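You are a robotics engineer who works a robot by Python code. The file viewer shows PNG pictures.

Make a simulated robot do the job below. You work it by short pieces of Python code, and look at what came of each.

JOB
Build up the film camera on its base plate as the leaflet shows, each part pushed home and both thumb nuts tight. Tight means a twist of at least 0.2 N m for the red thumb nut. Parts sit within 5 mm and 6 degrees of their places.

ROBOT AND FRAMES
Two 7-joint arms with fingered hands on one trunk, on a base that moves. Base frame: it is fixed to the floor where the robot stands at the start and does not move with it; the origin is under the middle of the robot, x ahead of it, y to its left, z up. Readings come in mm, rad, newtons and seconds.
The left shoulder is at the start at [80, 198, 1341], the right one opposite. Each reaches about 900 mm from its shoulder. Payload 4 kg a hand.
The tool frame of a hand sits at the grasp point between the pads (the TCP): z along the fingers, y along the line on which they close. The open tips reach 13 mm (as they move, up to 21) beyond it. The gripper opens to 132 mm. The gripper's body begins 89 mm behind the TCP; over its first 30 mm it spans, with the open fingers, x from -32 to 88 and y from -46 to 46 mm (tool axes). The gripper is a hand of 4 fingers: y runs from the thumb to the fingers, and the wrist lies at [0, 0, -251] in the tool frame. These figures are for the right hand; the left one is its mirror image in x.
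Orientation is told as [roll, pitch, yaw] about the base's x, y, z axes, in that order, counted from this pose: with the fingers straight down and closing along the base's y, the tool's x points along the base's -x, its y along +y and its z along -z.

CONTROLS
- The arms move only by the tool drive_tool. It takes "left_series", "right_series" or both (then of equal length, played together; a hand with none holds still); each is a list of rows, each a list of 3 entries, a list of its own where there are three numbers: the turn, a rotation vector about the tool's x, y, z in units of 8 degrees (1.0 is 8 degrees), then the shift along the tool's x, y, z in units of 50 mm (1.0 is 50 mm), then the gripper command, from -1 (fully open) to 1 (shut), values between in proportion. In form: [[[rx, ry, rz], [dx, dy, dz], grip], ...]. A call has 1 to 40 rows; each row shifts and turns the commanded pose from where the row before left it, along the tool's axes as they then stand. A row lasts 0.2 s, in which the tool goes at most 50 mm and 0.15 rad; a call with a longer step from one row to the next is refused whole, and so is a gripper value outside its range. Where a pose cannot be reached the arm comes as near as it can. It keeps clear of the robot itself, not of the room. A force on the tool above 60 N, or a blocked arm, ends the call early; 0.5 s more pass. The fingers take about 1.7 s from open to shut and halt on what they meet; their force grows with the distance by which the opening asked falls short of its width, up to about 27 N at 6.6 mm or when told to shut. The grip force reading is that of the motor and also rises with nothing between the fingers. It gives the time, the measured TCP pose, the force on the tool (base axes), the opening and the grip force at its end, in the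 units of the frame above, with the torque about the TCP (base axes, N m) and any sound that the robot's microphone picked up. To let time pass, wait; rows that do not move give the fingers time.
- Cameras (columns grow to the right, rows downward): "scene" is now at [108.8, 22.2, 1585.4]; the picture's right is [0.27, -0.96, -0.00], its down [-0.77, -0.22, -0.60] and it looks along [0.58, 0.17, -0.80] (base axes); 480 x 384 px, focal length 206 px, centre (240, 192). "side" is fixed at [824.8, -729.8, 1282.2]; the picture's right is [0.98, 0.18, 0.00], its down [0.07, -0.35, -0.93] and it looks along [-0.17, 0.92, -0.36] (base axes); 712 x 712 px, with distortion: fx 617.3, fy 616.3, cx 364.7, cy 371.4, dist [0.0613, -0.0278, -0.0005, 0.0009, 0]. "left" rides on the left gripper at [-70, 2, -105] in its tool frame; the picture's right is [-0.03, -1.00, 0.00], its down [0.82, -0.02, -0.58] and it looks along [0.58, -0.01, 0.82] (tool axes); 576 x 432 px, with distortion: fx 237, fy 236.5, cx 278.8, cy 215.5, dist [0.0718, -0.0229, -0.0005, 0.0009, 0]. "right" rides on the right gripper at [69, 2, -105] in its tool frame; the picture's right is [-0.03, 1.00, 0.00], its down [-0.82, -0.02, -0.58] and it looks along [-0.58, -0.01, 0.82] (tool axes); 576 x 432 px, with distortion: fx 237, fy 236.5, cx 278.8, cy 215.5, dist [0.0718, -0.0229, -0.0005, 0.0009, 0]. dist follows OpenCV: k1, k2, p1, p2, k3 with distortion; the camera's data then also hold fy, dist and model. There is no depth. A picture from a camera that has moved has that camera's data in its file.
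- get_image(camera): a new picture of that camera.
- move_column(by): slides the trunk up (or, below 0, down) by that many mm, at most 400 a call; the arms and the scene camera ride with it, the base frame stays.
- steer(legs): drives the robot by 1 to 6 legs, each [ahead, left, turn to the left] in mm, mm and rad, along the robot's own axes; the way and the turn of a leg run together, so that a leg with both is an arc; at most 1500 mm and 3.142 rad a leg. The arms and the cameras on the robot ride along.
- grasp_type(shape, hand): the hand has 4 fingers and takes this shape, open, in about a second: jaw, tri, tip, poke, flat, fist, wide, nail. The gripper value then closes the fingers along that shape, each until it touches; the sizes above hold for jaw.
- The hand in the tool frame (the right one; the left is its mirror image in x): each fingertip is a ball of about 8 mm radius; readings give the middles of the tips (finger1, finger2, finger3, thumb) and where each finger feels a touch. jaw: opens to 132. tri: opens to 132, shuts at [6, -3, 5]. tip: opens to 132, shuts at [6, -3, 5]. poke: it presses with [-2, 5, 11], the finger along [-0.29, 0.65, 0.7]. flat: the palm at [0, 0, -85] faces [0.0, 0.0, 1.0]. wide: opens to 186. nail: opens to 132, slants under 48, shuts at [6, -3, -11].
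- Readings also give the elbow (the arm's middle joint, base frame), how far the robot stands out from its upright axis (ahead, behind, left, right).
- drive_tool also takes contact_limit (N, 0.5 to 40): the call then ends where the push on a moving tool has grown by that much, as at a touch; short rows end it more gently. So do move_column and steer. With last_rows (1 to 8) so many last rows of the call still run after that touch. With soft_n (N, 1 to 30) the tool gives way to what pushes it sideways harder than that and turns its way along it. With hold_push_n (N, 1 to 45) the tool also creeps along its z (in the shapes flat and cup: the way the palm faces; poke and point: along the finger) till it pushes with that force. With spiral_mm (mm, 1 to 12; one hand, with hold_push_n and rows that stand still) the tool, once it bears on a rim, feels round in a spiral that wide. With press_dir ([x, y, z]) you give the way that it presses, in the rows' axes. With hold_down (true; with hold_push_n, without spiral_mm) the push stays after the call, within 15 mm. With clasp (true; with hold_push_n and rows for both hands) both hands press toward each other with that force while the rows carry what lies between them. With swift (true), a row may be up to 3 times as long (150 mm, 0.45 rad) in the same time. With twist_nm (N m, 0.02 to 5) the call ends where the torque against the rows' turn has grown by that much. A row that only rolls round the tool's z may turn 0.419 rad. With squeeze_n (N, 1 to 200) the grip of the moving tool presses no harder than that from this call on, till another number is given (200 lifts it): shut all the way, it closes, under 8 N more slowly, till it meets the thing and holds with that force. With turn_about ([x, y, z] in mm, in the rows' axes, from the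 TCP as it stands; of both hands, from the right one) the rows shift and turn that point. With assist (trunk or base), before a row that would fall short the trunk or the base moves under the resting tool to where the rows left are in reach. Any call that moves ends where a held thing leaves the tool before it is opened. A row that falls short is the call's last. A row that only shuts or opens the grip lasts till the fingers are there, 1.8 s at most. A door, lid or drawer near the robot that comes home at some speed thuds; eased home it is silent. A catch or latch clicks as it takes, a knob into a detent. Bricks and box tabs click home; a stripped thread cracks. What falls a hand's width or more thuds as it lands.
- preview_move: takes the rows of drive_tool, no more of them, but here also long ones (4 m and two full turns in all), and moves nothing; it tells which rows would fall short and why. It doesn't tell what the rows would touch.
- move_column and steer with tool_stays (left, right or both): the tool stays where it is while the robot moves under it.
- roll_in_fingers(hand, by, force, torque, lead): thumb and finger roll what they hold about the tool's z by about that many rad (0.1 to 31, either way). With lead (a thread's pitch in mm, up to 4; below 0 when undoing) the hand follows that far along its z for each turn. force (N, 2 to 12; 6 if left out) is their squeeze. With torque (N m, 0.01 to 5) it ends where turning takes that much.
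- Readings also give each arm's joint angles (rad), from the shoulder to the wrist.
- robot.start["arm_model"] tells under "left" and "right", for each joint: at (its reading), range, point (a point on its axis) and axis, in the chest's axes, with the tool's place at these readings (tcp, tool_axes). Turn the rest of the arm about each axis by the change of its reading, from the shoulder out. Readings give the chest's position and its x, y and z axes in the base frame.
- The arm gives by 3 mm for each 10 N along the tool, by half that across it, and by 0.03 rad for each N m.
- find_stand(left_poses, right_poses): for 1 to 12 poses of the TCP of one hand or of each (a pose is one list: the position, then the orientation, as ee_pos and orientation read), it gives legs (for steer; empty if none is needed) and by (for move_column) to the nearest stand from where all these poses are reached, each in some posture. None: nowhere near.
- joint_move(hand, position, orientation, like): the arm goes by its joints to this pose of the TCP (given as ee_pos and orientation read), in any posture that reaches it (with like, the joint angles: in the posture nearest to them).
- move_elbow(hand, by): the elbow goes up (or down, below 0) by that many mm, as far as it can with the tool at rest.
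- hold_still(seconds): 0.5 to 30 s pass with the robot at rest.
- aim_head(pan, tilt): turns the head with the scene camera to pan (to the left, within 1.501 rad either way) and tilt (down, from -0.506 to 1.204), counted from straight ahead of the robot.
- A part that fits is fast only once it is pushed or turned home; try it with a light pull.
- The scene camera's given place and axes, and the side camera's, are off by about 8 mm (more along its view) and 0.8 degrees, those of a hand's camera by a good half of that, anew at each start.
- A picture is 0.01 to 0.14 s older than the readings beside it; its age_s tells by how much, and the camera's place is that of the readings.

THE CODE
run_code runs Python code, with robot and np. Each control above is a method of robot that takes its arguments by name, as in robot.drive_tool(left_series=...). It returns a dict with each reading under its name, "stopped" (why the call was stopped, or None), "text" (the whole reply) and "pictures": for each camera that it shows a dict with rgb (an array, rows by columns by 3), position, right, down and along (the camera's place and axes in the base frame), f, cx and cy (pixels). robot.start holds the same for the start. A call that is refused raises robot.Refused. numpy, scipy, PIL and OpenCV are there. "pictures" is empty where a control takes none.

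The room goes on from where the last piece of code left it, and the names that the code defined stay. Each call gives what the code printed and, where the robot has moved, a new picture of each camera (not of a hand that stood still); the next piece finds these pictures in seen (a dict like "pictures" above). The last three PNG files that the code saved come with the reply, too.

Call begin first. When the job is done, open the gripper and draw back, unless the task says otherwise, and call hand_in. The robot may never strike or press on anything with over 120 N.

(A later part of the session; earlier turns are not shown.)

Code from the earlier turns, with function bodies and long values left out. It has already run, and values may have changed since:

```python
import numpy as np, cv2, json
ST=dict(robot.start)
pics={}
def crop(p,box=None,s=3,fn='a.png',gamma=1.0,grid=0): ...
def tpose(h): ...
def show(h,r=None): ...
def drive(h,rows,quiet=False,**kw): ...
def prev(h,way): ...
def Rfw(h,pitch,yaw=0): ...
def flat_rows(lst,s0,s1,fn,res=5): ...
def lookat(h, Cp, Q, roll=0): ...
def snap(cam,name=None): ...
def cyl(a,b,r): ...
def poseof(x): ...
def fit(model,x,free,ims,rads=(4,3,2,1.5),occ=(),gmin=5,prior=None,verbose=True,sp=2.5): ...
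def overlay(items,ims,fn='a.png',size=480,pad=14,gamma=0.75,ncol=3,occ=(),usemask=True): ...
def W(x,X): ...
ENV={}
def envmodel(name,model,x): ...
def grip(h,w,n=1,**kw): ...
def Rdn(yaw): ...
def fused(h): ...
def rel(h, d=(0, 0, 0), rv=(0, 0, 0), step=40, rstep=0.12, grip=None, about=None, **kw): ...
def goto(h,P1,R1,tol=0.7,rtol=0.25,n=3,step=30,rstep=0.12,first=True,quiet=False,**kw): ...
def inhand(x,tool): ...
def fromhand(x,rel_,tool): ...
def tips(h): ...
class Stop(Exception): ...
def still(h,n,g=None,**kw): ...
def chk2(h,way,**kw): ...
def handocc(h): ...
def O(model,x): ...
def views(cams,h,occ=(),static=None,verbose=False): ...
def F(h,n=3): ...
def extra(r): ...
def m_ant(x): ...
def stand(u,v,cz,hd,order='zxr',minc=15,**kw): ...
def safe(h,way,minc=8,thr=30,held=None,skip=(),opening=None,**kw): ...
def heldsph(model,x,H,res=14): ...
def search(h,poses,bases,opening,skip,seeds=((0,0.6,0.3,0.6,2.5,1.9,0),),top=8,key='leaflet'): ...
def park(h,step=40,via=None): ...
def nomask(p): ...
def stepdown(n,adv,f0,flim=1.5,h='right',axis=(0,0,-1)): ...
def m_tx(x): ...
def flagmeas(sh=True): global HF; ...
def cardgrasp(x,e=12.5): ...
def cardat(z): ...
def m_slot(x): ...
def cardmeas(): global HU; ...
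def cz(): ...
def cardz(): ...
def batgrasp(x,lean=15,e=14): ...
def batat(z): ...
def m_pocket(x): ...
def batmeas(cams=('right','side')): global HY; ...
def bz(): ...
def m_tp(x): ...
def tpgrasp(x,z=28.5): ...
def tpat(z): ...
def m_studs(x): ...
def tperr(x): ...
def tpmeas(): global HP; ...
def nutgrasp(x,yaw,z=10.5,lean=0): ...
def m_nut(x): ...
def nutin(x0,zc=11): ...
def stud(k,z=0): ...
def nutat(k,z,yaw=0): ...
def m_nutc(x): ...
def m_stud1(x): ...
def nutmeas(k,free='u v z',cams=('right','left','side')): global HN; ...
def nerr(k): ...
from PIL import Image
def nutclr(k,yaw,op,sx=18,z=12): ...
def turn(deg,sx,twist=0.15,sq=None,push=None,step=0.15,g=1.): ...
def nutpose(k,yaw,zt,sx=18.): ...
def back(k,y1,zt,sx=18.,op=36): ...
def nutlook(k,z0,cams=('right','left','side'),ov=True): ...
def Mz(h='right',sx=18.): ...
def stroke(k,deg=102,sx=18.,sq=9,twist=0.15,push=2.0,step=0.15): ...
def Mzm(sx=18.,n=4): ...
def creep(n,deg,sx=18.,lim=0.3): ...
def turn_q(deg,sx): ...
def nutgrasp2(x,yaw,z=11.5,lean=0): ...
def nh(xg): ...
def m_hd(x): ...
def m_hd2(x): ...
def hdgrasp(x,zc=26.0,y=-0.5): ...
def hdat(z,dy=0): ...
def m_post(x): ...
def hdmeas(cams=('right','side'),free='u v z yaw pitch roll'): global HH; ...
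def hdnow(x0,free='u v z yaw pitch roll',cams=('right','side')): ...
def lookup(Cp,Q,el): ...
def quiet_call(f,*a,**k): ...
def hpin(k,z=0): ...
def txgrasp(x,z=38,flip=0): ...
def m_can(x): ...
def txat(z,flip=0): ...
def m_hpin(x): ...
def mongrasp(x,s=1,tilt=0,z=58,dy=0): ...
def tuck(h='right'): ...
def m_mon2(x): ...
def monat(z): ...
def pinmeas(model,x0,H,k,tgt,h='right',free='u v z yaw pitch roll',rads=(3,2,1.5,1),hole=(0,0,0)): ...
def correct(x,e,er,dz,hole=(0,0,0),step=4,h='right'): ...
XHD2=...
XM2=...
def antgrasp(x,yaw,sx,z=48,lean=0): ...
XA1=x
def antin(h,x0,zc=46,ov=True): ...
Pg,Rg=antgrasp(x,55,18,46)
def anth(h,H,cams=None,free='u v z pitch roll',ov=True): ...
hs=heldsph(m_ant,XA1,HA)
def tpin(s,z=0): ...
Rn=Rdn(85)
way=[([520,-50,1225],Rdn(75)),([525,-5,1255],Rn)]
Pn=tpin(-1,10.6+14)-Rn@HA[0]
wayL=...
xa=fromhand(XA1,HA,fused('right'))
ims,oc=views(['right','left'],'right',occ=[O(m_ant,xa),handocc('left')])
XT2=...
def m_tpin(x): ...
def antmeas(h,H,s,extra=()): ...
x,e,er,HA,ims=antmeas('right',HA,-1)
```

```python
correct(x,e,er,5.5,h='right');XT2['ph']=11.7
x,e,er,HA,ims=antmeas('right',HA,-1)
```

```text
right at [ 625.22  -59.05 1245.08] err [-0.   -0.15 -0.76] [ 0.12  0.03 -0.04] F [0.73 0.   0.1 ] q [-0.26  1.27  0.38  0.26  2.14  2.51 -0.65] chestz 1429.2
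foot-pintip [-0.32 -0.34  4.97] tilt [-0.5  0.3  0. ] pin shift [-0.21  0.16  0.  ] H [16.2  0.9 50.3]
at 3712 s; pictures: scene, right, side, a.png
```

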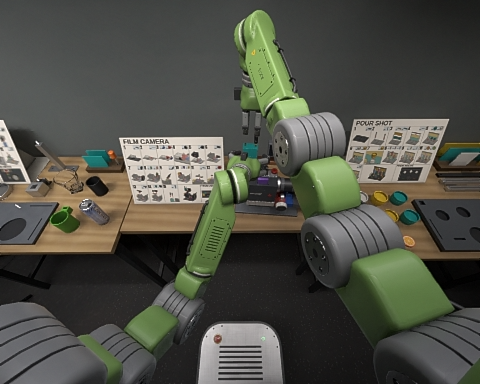

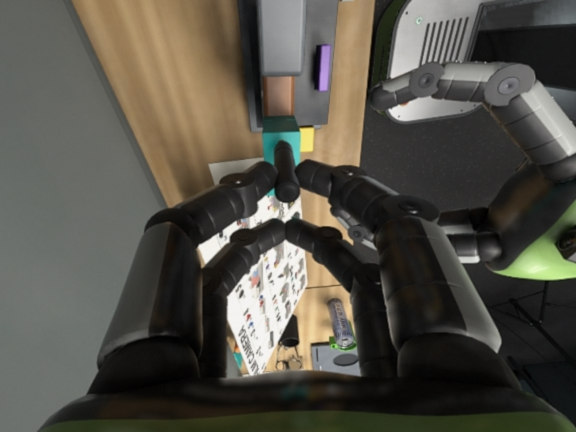

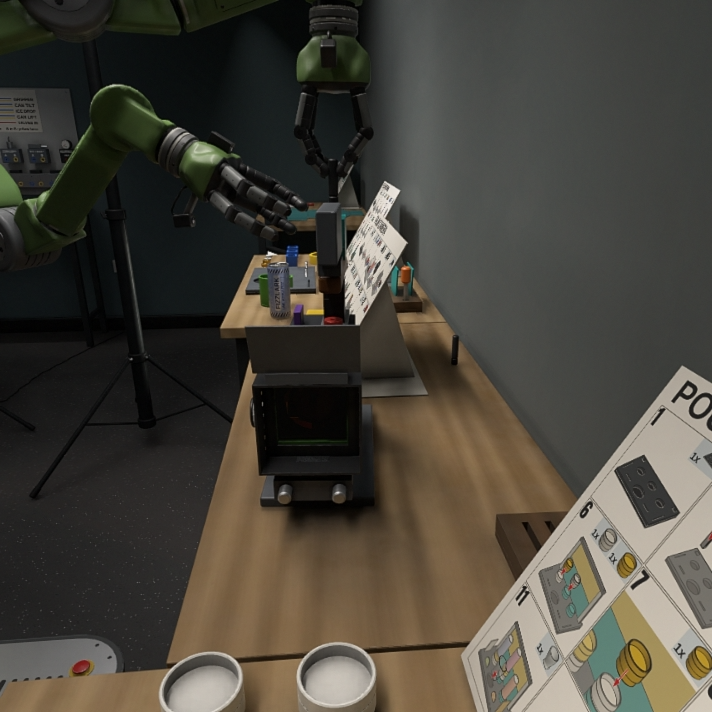

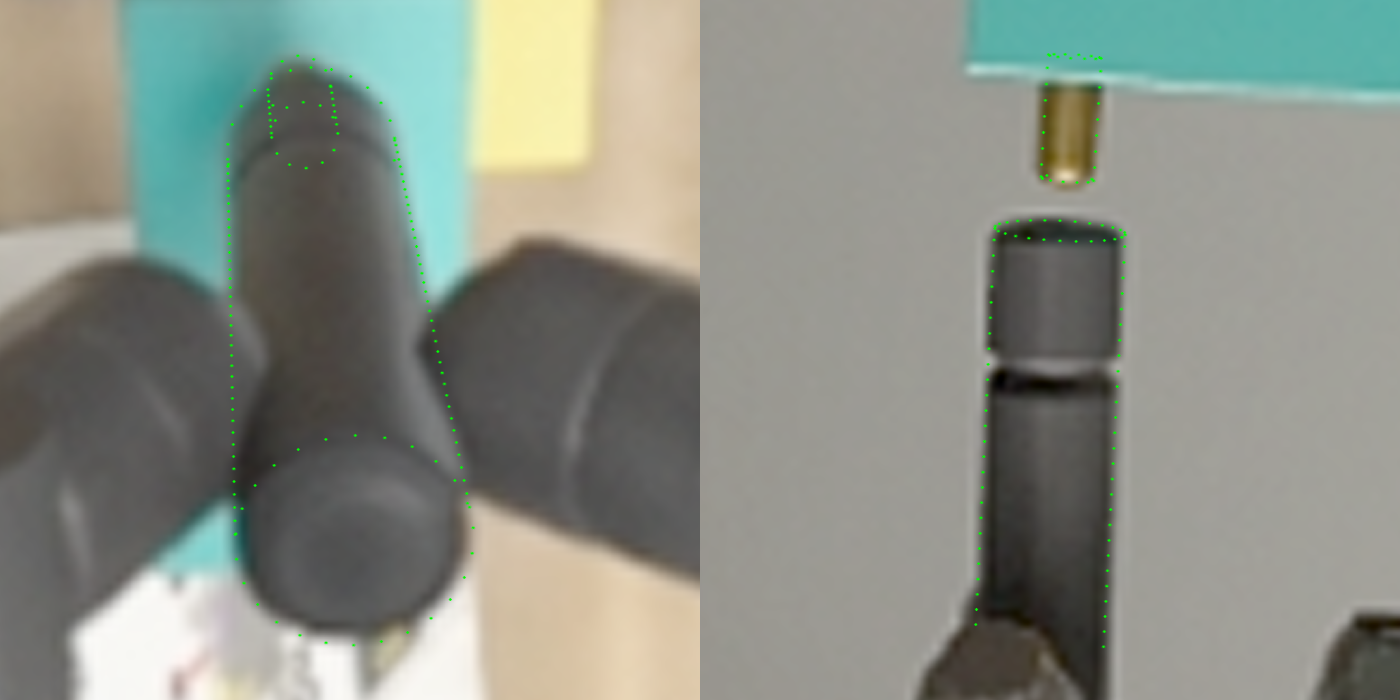

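```python
f0=F('right',5);ST.pop('heard',None)
rel('right',[0.2,0.3,-2],step=2,quiet=True)
ok=stepdown(5,1.3,f0,flim=1.0)
x,e,er,HA,ims=antmeas('right',HA,-1)
```

```text
adv 1.8 F [-0.02  0.26  0.08] 
  adv 4.2 F [ 0.3   0.24 -0.08] 
  adv 4.0 F [-0.22  0.45  0.  ] 
  adv 5.0 F [0.41 0.29 0.02] 
  adv 7.0 F [0.25 0.52 0.27] 
foot-pintip [ 0.06 -0.1  -3.36] tilt [0.2 0.7 0. ] pin shift [-0.17  0.04  0.  ] H [15.9  0.9 49.9]
at 3720 s; pictures: scene, right, side, a.png
```

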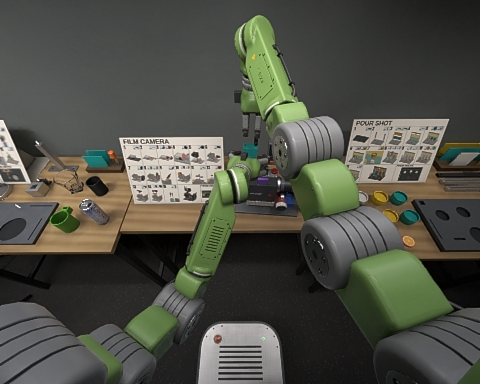

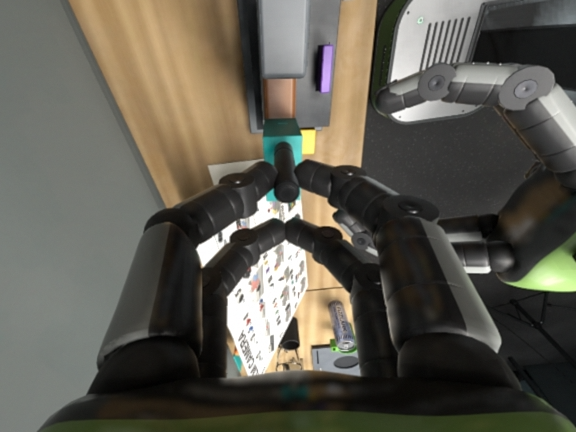

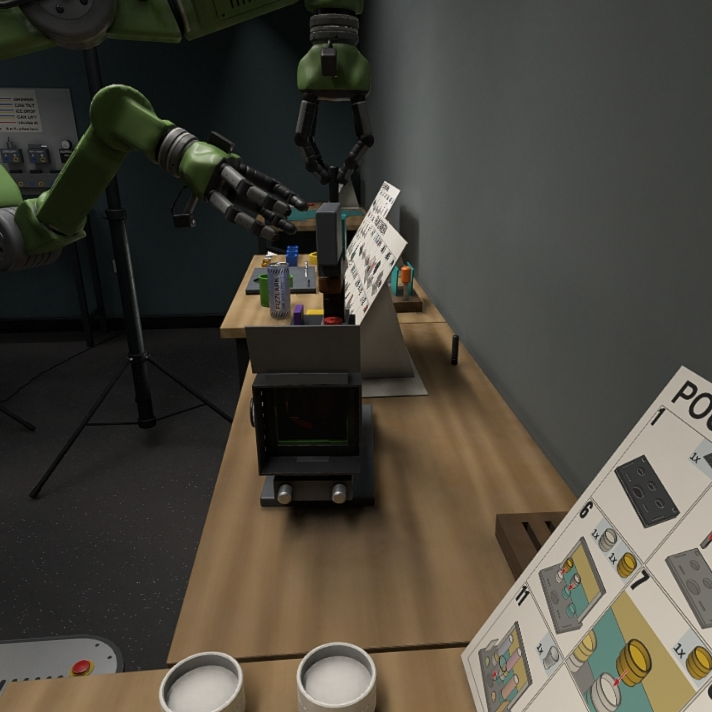

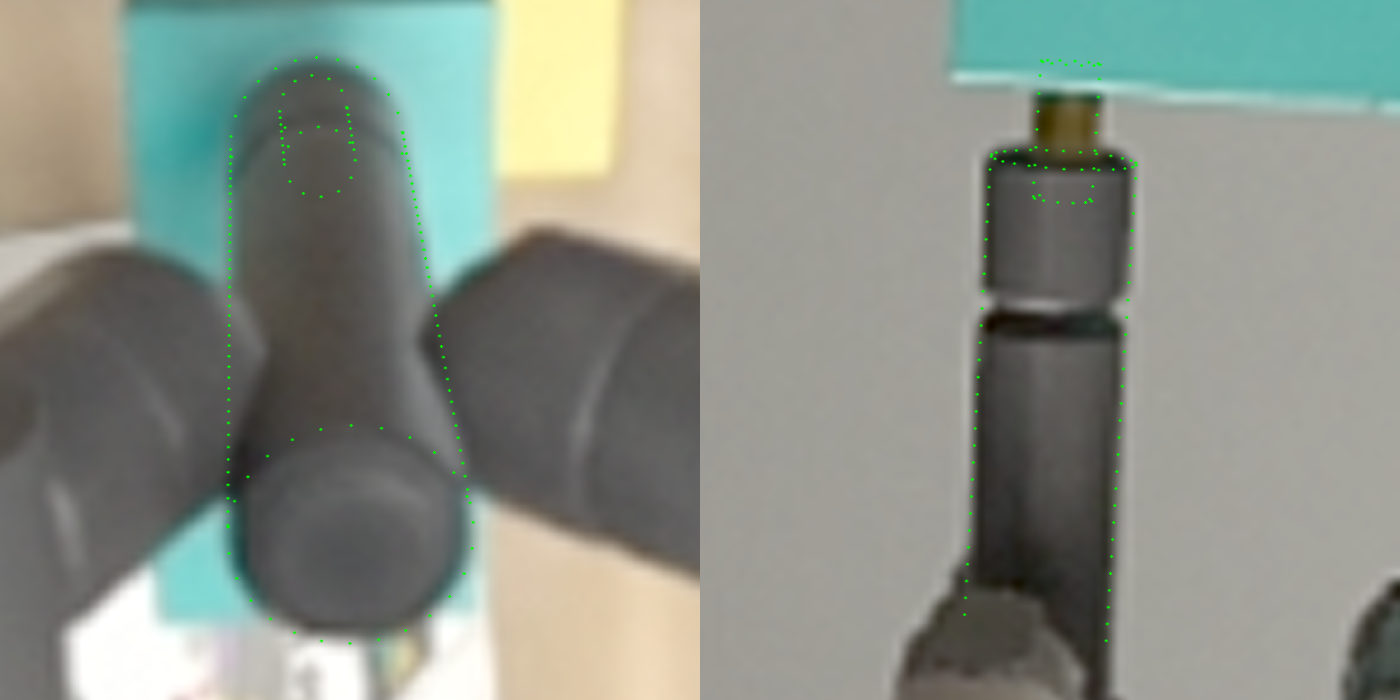

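```python
import inspect
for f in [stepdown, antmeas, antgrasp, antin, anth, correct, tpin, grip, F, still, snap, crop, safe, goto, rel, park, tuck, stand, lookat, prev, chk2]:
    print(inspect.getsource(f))
show()
```

```text
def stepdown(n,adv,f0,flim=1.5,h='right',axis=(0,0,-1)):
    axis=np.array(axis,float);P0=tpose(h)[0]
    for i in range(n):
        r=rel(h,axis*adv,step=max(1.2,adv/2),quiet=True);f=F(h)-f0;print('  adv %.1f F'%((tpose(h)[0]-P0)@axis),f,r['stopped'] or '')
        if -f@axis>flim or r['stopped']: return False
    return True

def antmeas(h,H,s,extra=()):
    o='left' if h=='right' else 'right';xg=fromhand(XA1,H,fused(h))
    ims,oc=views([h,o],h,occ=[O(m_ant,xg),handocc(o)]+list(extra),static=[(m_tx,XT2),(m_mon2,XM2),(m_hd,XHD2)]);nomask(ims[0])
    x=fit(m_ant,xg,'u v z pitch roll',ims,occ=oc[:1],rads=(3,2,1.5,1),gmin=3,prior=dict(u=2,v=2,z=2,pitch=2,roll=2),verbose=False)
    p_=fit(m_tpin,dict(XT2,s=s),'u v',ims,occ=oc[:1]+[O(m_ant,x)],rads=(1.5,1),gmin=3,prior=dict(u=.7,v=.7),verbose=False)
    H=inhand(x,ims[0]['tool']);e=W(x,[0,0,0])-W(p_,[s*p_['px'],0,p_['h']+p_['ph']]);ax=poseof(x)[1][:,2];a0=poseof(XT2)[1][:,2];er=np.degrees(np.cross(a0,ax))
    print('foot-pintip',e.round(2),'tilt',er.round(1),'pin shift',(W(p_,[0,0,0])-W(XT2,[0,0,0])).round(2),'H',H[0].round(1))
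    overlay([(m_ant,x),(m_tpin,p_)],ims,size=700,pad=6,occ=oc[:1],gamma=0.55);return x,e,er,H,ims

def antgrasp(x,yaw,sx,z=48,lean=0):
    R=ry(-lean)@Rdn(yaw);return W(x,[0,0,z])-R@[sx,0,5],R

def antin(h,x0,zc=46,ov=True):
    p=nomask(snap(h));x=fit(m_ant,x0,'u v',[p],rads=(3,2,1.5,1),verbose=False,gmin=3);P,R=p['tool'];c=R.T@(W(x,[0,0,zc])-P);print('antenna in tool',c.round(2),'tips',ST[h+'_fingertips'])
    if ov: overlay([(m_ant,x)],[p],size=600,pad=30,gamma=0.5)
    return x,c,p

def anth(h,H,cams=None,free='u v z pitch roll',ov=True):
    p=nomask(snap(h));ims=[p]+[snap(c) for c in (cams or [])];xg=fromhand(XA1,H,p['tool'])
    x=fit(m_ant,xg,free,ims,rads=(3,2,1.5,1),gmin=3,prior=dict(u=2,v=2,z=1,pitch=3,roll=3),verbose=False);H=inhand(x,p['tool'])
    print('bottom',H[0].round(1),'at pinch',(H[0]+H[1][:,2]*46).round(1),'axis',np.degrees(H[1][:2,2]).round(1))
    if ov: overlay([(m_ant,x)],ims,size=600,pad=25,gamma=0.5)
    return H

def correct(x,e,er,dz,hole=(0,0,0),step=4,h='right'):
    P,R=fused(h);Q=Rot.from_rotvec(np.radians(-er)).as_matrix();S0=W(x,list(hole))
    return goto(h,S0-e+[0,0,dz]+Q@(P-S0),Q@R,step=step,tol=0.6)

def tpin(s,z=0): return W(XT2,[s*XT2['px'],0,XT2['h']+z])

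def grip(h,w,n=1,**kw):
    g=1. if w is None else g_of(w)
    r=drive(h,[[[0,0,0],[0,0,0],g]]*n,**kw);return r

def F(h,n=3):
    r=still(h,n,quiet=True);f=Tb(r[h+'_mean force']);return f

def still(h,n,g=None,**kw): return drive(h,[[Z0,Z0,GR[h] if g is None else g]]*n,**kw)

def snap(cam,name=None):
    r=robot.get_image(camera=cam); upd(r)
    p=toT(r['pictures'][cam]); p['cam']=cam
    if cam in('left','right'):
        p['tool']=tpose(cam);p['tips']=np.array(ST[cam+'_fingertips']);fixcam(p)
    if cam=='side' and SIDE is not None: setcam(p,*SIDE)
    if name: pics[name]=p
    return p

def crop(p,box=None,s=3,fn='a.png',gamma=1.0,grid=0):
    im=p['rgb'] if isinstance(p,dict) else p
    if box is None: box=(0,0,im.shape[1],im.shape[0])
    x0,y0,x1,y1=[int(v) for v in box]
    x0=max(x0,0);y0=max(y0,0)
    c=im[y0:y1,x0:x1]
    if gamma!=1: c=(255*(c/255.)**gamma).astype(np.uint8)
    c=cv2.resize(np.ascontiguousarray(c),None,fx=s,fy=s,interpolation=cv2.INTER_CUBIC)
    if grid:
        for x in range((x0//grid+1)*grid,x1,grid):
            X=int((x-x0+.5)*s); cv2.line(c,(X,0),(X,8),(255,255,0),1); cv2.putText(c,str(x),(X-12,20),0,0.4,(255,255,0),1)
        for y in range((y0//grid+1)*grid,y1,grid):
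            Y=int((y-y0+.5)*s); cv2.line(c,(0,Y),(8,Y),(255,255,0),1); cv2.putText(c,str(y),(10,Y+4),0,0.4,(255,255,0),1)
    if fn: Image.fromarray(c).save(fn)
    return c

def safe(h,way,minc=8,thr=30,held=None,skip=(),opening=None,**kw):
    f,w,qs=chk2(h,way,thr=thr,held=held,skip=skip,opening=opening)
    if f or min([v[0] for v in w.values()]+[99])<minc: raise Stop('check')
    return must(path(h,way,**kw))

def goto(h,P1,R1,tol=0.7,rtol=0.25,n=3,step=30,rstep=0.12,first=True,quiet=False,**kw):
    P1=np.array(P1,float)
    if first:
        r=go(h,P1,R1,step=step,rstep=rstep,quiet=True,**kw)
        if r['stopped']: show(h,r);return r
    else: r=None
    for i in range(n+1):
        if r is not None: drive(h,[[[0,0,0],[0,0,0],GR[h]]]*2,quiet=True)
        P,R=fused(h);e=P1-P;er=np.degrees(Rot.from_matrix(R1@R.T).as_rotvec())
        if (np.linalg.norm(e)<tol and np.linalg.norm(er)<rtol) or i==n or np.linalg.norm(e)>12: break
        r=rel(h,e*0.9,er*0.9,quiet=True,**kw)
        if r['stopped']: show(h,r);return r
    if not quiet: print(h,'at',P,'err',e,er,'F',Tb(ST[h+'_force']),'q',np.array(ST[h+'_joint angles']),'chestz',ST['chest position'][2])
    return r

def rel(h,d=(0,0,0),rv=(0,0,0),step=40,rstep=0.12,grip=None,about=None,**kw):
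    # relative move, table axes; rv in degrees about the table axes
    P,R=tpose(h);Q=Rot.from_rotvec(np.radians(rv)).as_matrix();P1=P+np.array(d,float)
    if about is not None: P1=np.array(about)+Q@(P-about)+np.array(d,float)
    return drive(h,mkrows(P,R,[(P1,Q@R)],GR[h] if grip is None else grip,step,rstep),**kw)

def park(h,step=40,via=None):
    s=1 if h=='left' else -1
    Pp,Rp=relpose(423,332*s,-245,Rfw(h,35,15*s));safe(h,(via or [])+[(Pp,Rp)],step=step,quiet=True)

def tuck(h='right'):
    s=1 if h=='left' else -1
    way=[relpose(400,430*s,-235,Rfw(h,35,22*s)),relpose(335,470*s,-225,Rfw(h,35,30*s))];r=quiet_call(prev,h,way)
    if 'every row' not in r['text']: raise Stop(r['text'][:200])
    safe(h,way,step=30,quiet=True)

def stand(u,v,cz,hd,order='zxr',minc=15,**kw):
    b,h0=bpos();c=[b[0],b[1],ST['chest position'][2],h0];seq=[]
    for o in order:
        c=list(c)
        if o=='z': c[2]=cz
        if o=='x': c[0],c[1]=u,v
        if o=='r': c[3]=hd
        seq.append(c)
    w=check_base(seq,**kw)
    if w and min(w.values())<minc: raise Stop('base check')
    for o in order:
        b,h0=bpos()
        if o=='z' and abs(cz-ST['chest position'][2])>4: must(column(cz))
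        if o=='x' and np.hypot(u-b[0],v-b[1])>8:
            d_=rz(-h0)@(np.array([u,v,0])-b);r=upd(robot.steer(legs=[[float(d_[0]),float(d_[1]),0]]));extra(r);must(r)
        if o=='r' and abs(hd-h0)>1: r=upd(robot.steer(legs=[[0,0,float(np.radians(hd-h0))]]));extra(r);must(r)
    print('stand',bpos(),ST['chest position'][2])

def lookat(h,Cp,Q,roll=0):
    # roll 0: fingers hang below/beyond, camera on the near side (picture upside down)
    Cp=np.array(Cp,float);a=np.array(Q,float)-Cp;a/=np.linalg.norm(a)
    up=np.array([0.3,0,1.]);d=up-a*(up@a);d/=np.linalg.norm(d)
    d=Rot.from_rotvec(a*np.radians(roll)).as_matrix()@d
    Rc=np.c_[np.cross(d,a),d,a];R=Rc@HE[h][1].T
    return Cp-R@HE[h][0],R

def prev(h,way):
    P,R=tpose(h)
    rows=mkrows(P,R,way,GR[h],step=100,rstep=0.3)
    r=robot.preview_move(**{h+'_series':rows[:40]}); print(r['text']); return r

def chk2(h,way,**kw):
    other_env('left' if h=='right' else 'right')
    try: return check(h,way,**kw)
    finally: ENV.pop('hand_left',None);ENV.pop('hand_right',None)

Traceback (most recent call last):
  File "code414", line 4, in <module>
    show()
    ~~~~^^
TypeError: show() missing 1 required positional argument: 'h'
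at 3720 s; pictures: none, as the robot has not moved
```

```python
show('right');print(f0, F('right')-f0)
stepdown(5,1.3,f0,flim=1.5)
x,e,er,HA,ims=antmeas('right',HA,-1)
```

```text
right T-pos [ 625.56  -59.25 1236.9 ] ori [ 1.03  0.97 84.97] F [-0.4 -0.3  0.5] M [-0.02  0.01  0.02] open 3.6 gf 5.9 q [-0.26  1.25  0.38  0.28  2.15  2.5  -0.64] 
[-0.06 -0.26 -0.19] [-0.04  0.63  0.06]
  adv 2.2 F [0.08 0.55 0.57] 
  adv 2.3 F [ 0.5   0.14 -0.26] 
  adv 4.0 F [-0.05  0.27  0.15] 
  adv 3.9 F [ 0.13  0.12 -0.19] 
  adv 6.2 F [-0.15  0.23  0.31] 
foot-pintip [-0.14  0.67 -9.54] tilt [-0.4  0.8  0. ] pin shift [-0.34 -0.37  0.  ] H [15.8  0.4 50.1]
at 3727 s; pictures: scene, right, side, a.png
```

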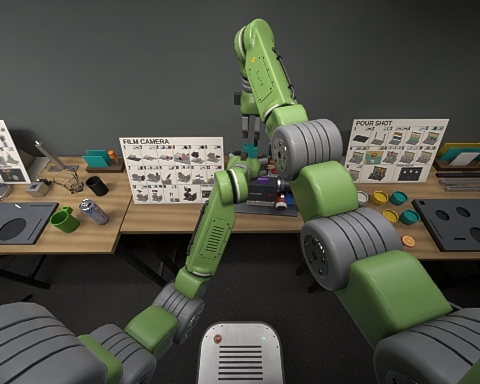

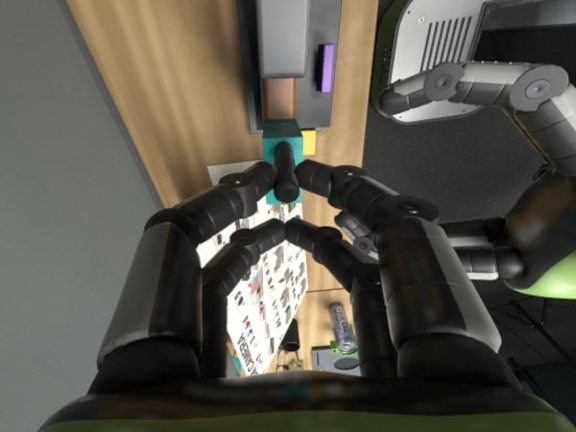

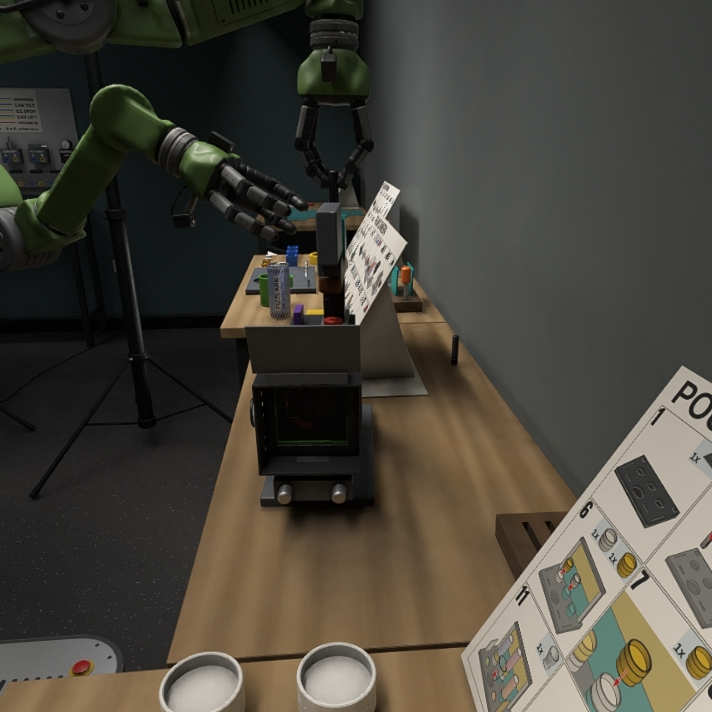

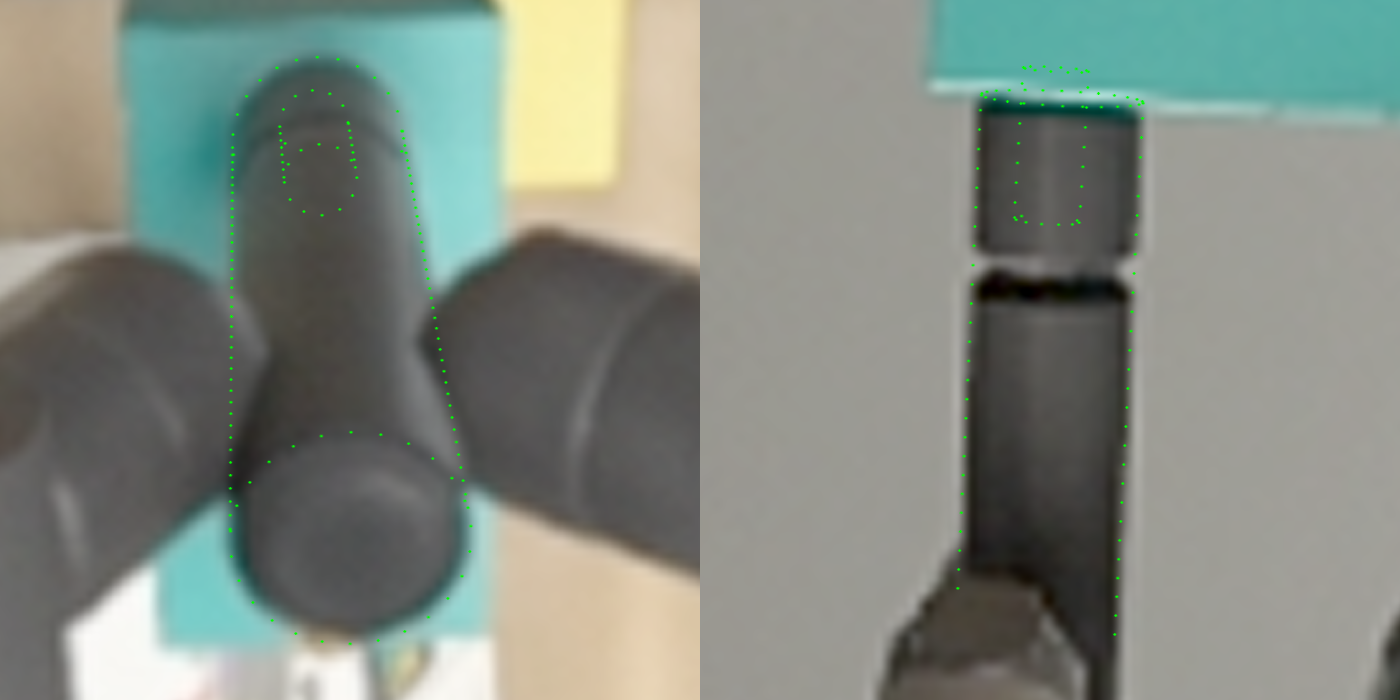

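```python
stepdown(5,1.3,f0,flim=2.5)
x,e,er,HA,ims=antmeas('right',HA,-1)
```

```text
adv 1.2 F [-0.15  0.2   1.41] 
  >> heard: snap
  adv 1.5 F [-0.56  0.48  2.96] 
foot-pintip [ 0.06  0.3  -9.87] tilt [ 1.1  0.1 -0. ] pin shift [-0.32  0.11  0.  ] H [15.1  0.4 48.9]
at 3730 s; pictures: scene, side, a.png
```

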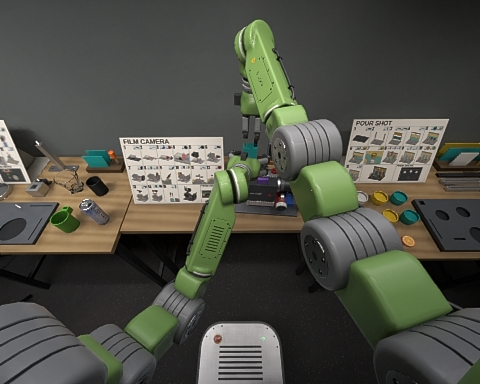

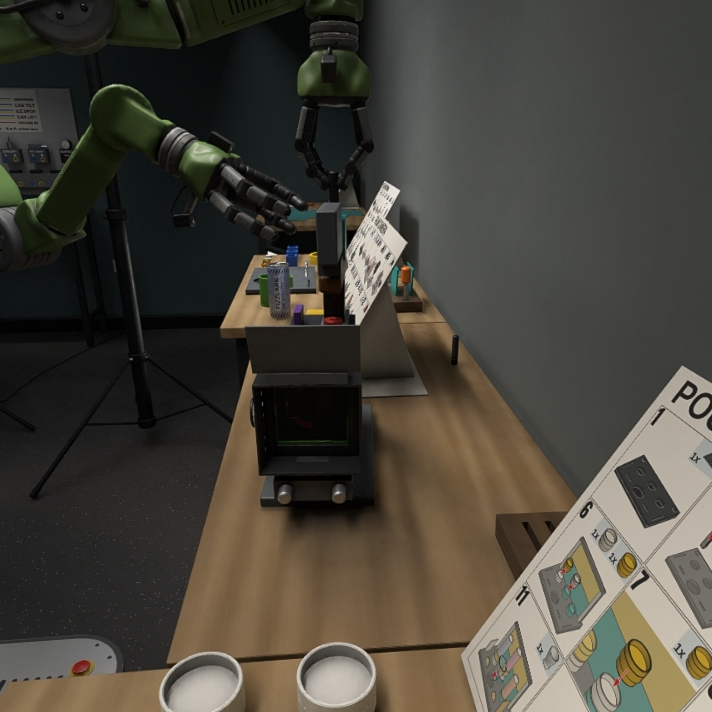

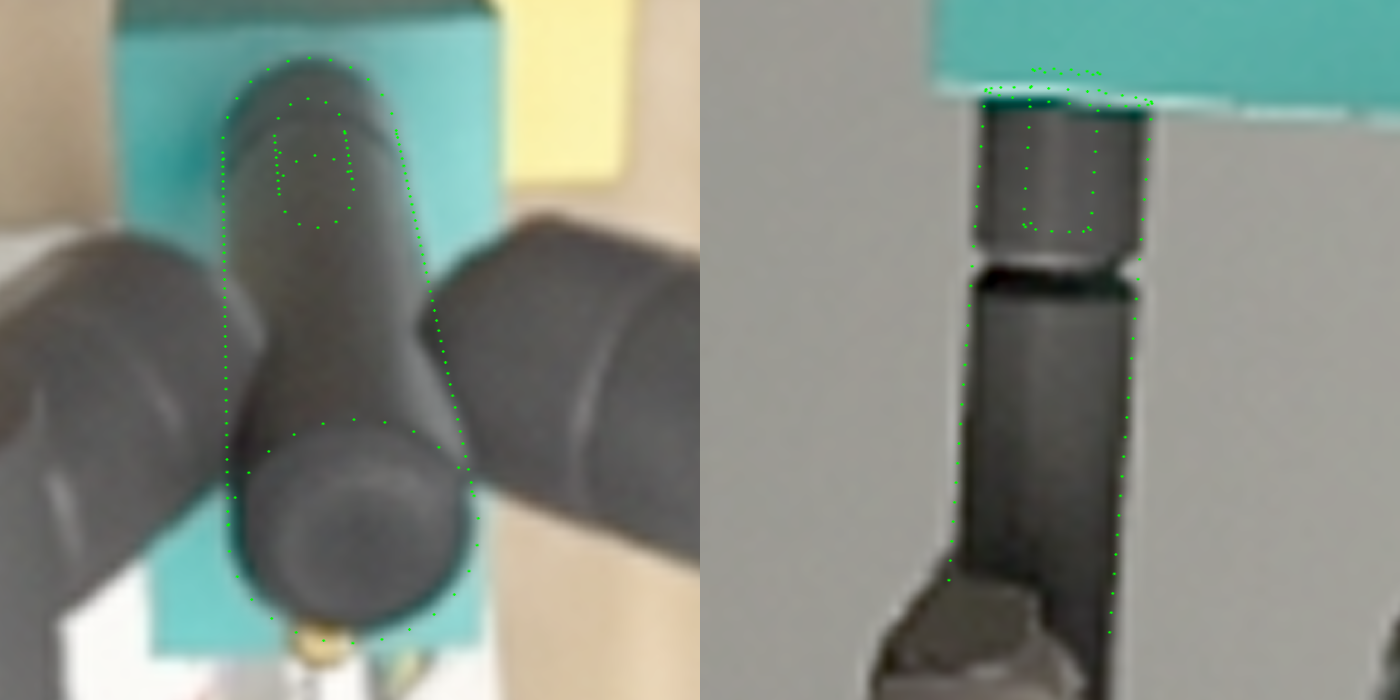

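```python
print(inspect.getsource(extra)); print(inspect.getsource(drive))
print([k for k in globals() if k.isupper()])
stepdown(1,1.2,f0,flim=5)
P0=tpose('right')[0].copy()
for i in range(4):
    r=rel('right',(0,0,1.2),step=1.2,quiet=True);f=F('right')-f0;print('up %.1f'%(tpose('right')[0]-P0)[2],f,r['stopped'])
    if f[2]<-2.0: break
x,e,er,HA,ims=antmeas('right',HA,-1)
```

```text
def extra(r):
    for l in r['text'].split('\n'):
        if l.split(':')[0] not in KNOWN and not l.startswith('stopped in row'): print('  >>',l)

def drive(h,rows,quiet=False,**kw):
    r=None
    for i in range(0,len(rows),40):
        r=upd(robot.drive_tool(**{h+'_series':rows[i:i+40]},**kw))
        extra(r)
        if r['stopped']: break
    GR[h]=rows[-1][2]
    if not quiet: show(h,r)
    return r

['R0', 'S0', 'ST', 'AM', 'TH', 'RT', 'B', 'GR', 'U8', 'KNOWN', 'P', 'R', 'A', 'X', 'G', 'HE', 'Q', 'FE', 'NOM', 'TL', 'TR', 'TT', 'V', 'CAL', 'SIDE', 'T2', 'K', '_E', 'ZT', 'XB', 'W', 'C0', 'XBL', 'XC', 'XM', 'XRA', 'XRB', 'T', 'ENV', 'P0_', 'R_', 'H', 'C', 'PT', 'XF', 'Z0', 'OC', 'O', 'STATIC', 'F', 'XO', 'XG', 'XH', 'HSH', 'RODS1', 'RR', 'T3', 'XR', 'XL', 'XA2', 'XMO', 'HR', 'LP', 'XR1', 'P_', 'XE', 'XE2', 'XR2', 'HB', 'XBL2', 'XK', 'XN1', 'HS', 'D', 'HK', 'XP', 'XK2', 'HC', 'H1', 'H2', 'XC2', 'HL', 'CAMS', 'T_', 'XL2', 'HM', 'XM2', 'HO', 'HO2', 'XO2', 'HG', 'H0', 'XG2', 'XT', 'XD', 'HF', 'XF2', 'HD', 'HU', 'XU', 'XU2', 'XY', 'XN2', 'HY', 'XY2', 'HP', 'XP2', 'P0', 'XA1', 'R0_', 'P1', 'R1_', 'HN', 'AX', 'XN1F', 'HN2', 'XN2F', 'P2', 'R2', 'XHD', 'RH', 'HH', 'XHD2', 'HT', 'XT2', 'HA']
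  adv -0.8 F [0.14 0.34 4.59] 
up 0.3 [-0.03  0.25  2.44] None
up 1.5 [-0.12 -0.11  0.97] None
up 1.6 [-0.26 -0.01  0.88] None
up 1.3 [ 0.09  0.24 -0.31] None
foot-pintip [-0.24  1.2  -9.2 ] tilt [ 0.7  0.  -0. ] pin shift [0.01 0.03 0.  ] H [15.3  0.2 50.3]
at 3736 s; pictures: scene, side, a.png
```

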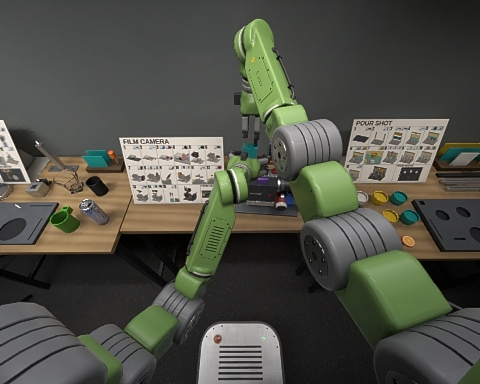

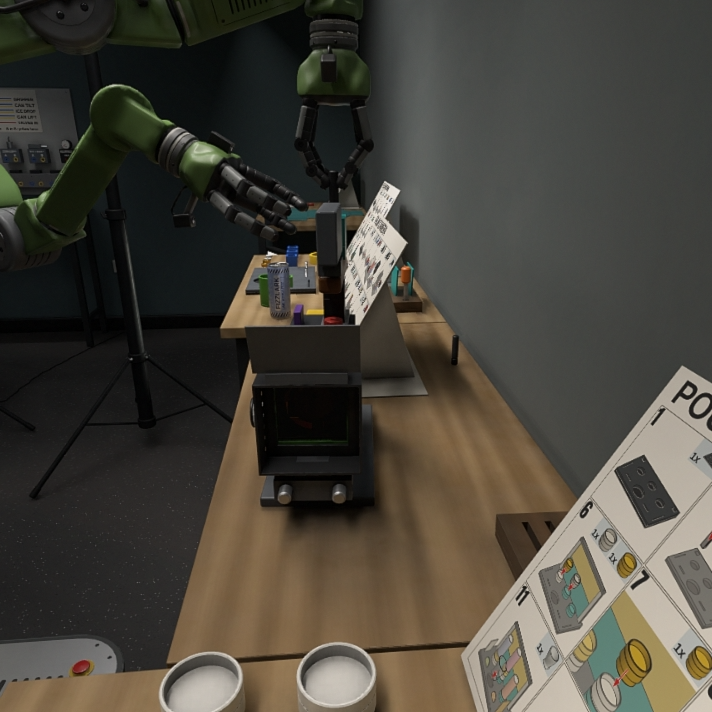

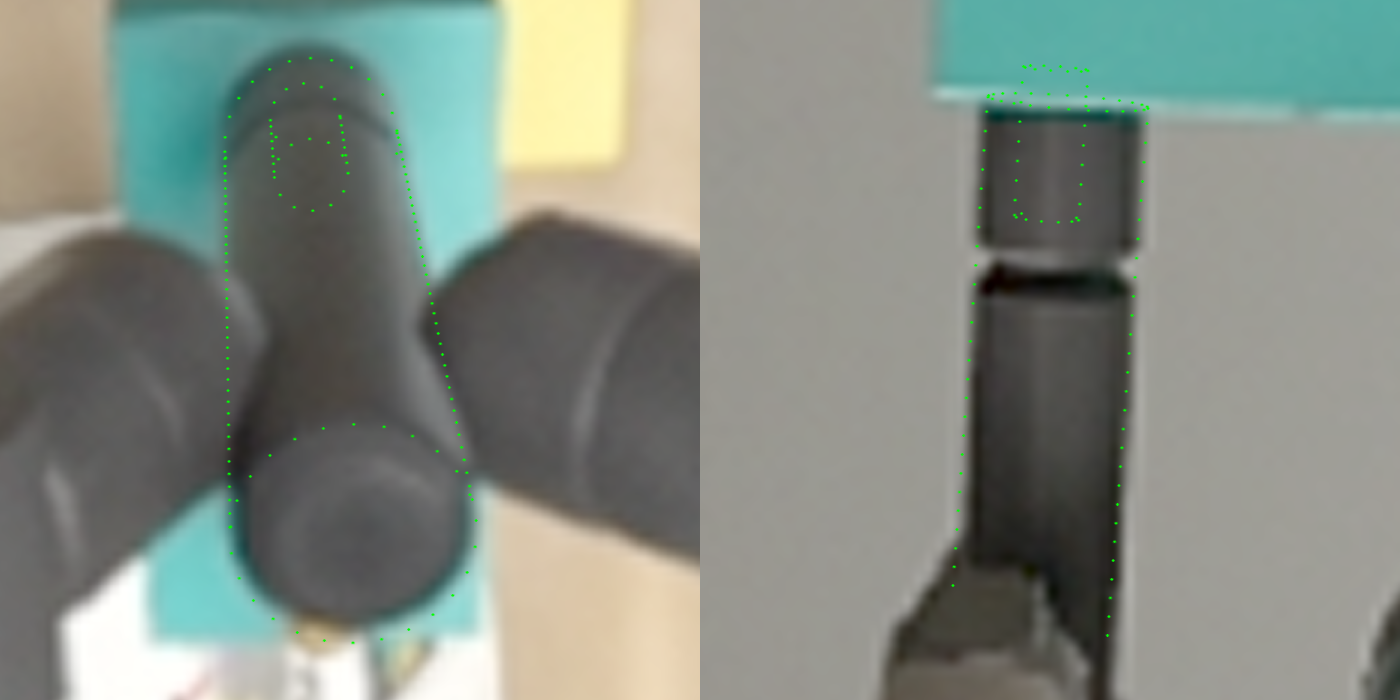

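```python
for i in range(4):
    r=rel('right',(0,0,1.2),step=1.2,quiet=True);f=F('right')-f0;print('up %.1f'%(tpose('right')[0]-P0)[2],f,r['stopped'])
    if f[2]<-1.8 or (tpose('right')[0]-P0)[2]>4.5: break
x,e,er,HA,ims=antmeas('right',HA,-1)
crop(ims[1],None,2,'b.png',gamma=0.7)
```

```text
up 2.7 [ 0.06  0.71 -0.26] None
up 4.3 [ 0.14  0.23 -1.48] None
up 6.1 [-0.33  0.23 -2.37] None
foot-pintip [-0.16  1.56 -4.26] tilt [-1.   0.4  0. ] pin shift [-0.13 -0.13  0.  ] H [16.1  0.6 49.6]
at 3740 s; pictures: scene, right, side, a.png, b.png
```

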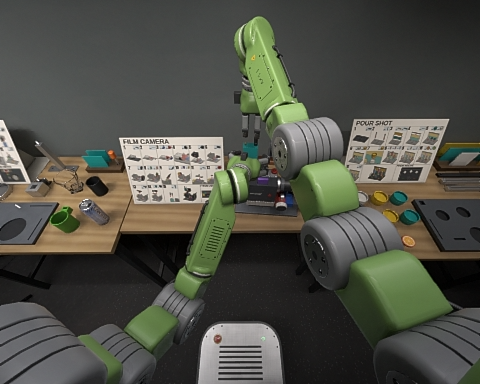

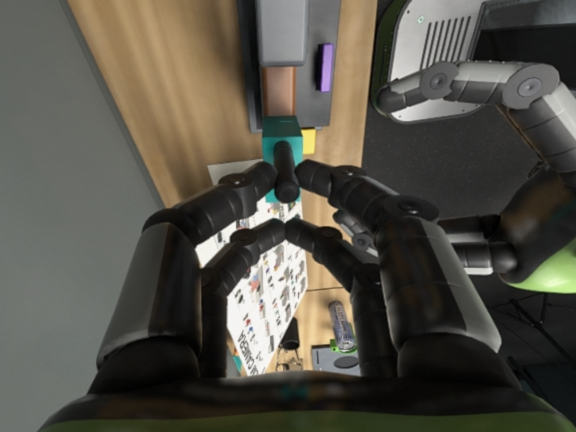

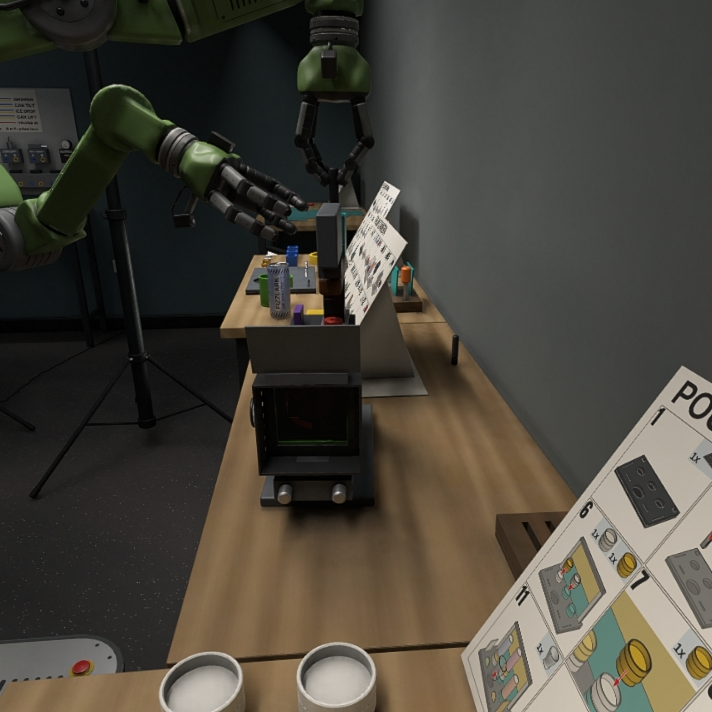

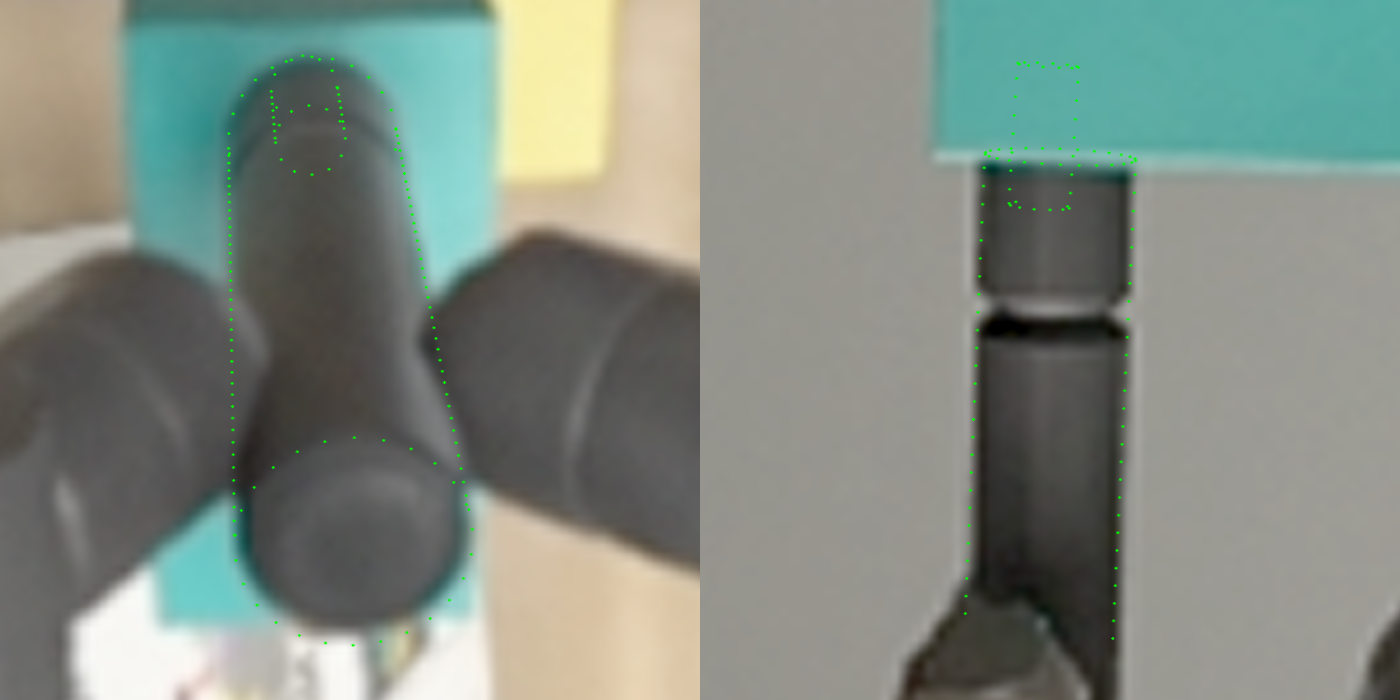

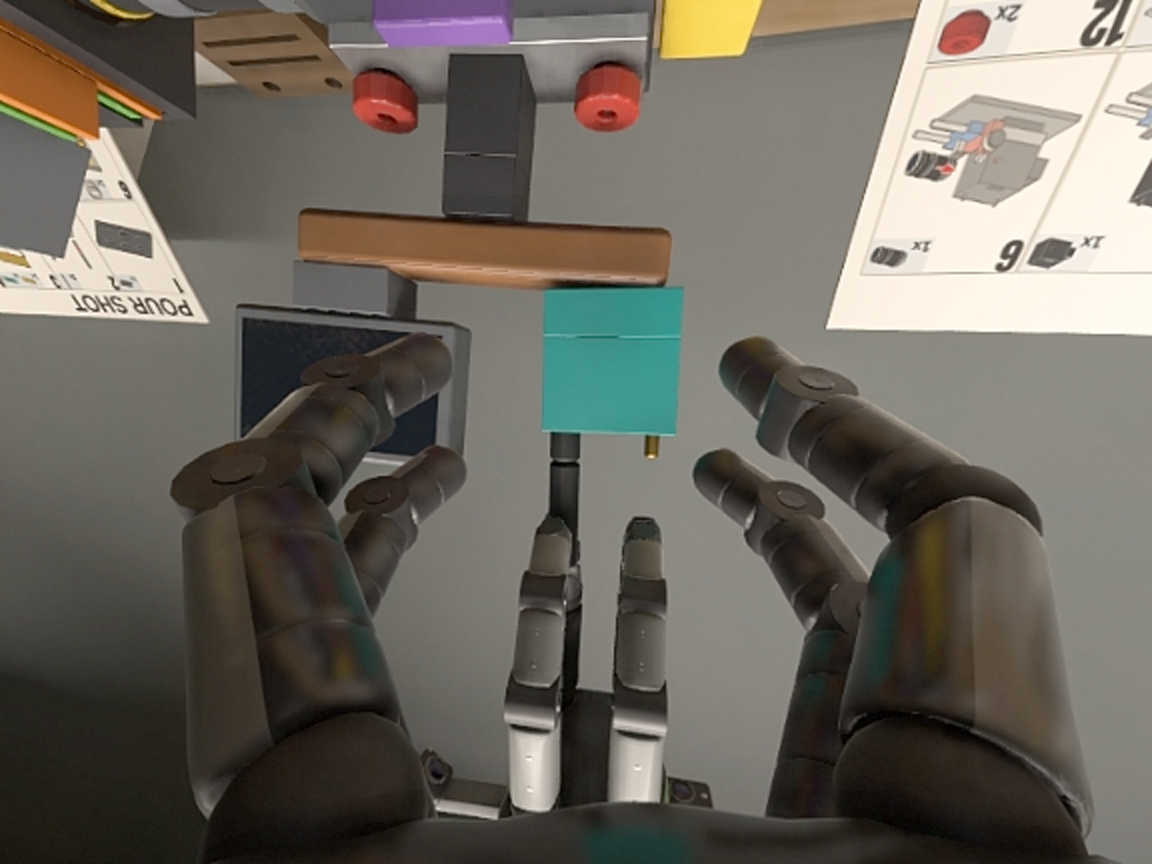

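```python
pics['txup']=ims[1]
stepdown(12,1.3,f0,flim=3.5)
x,e,er,HA,ims=antmeas('right',HA,-1)
a=crop(pics['txup'],(130,10,360,250),3,None,gamma=0.7);b=crop(ims[1],(130,10,360,250),3,None,gamma=0.7)
Image.fromarray(np.hstack([a,b])[::-1,::-1]).save('b.png')
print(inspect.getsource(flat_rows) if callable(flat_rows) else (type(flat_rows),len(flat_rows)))
```

```text
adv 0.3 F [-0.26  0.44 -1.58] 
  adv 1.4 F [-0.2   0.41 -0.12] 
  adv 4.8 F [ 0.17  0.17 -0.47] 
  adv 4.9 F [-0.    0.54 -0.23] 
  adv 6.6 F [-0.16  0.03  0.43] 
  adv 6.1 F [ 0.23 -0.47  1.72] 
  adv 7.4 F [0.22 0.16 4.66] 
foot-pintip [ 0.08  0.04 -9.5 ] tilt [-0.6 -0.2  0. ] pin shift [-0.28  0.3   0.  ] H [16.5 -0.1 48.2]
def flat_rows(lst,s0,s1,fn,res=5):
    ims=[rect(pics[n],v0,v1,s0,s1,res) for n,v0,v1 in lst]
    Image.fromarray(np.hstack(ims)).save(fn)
at 3749 s; pictures: scene, right, side, a.png, b.png
```

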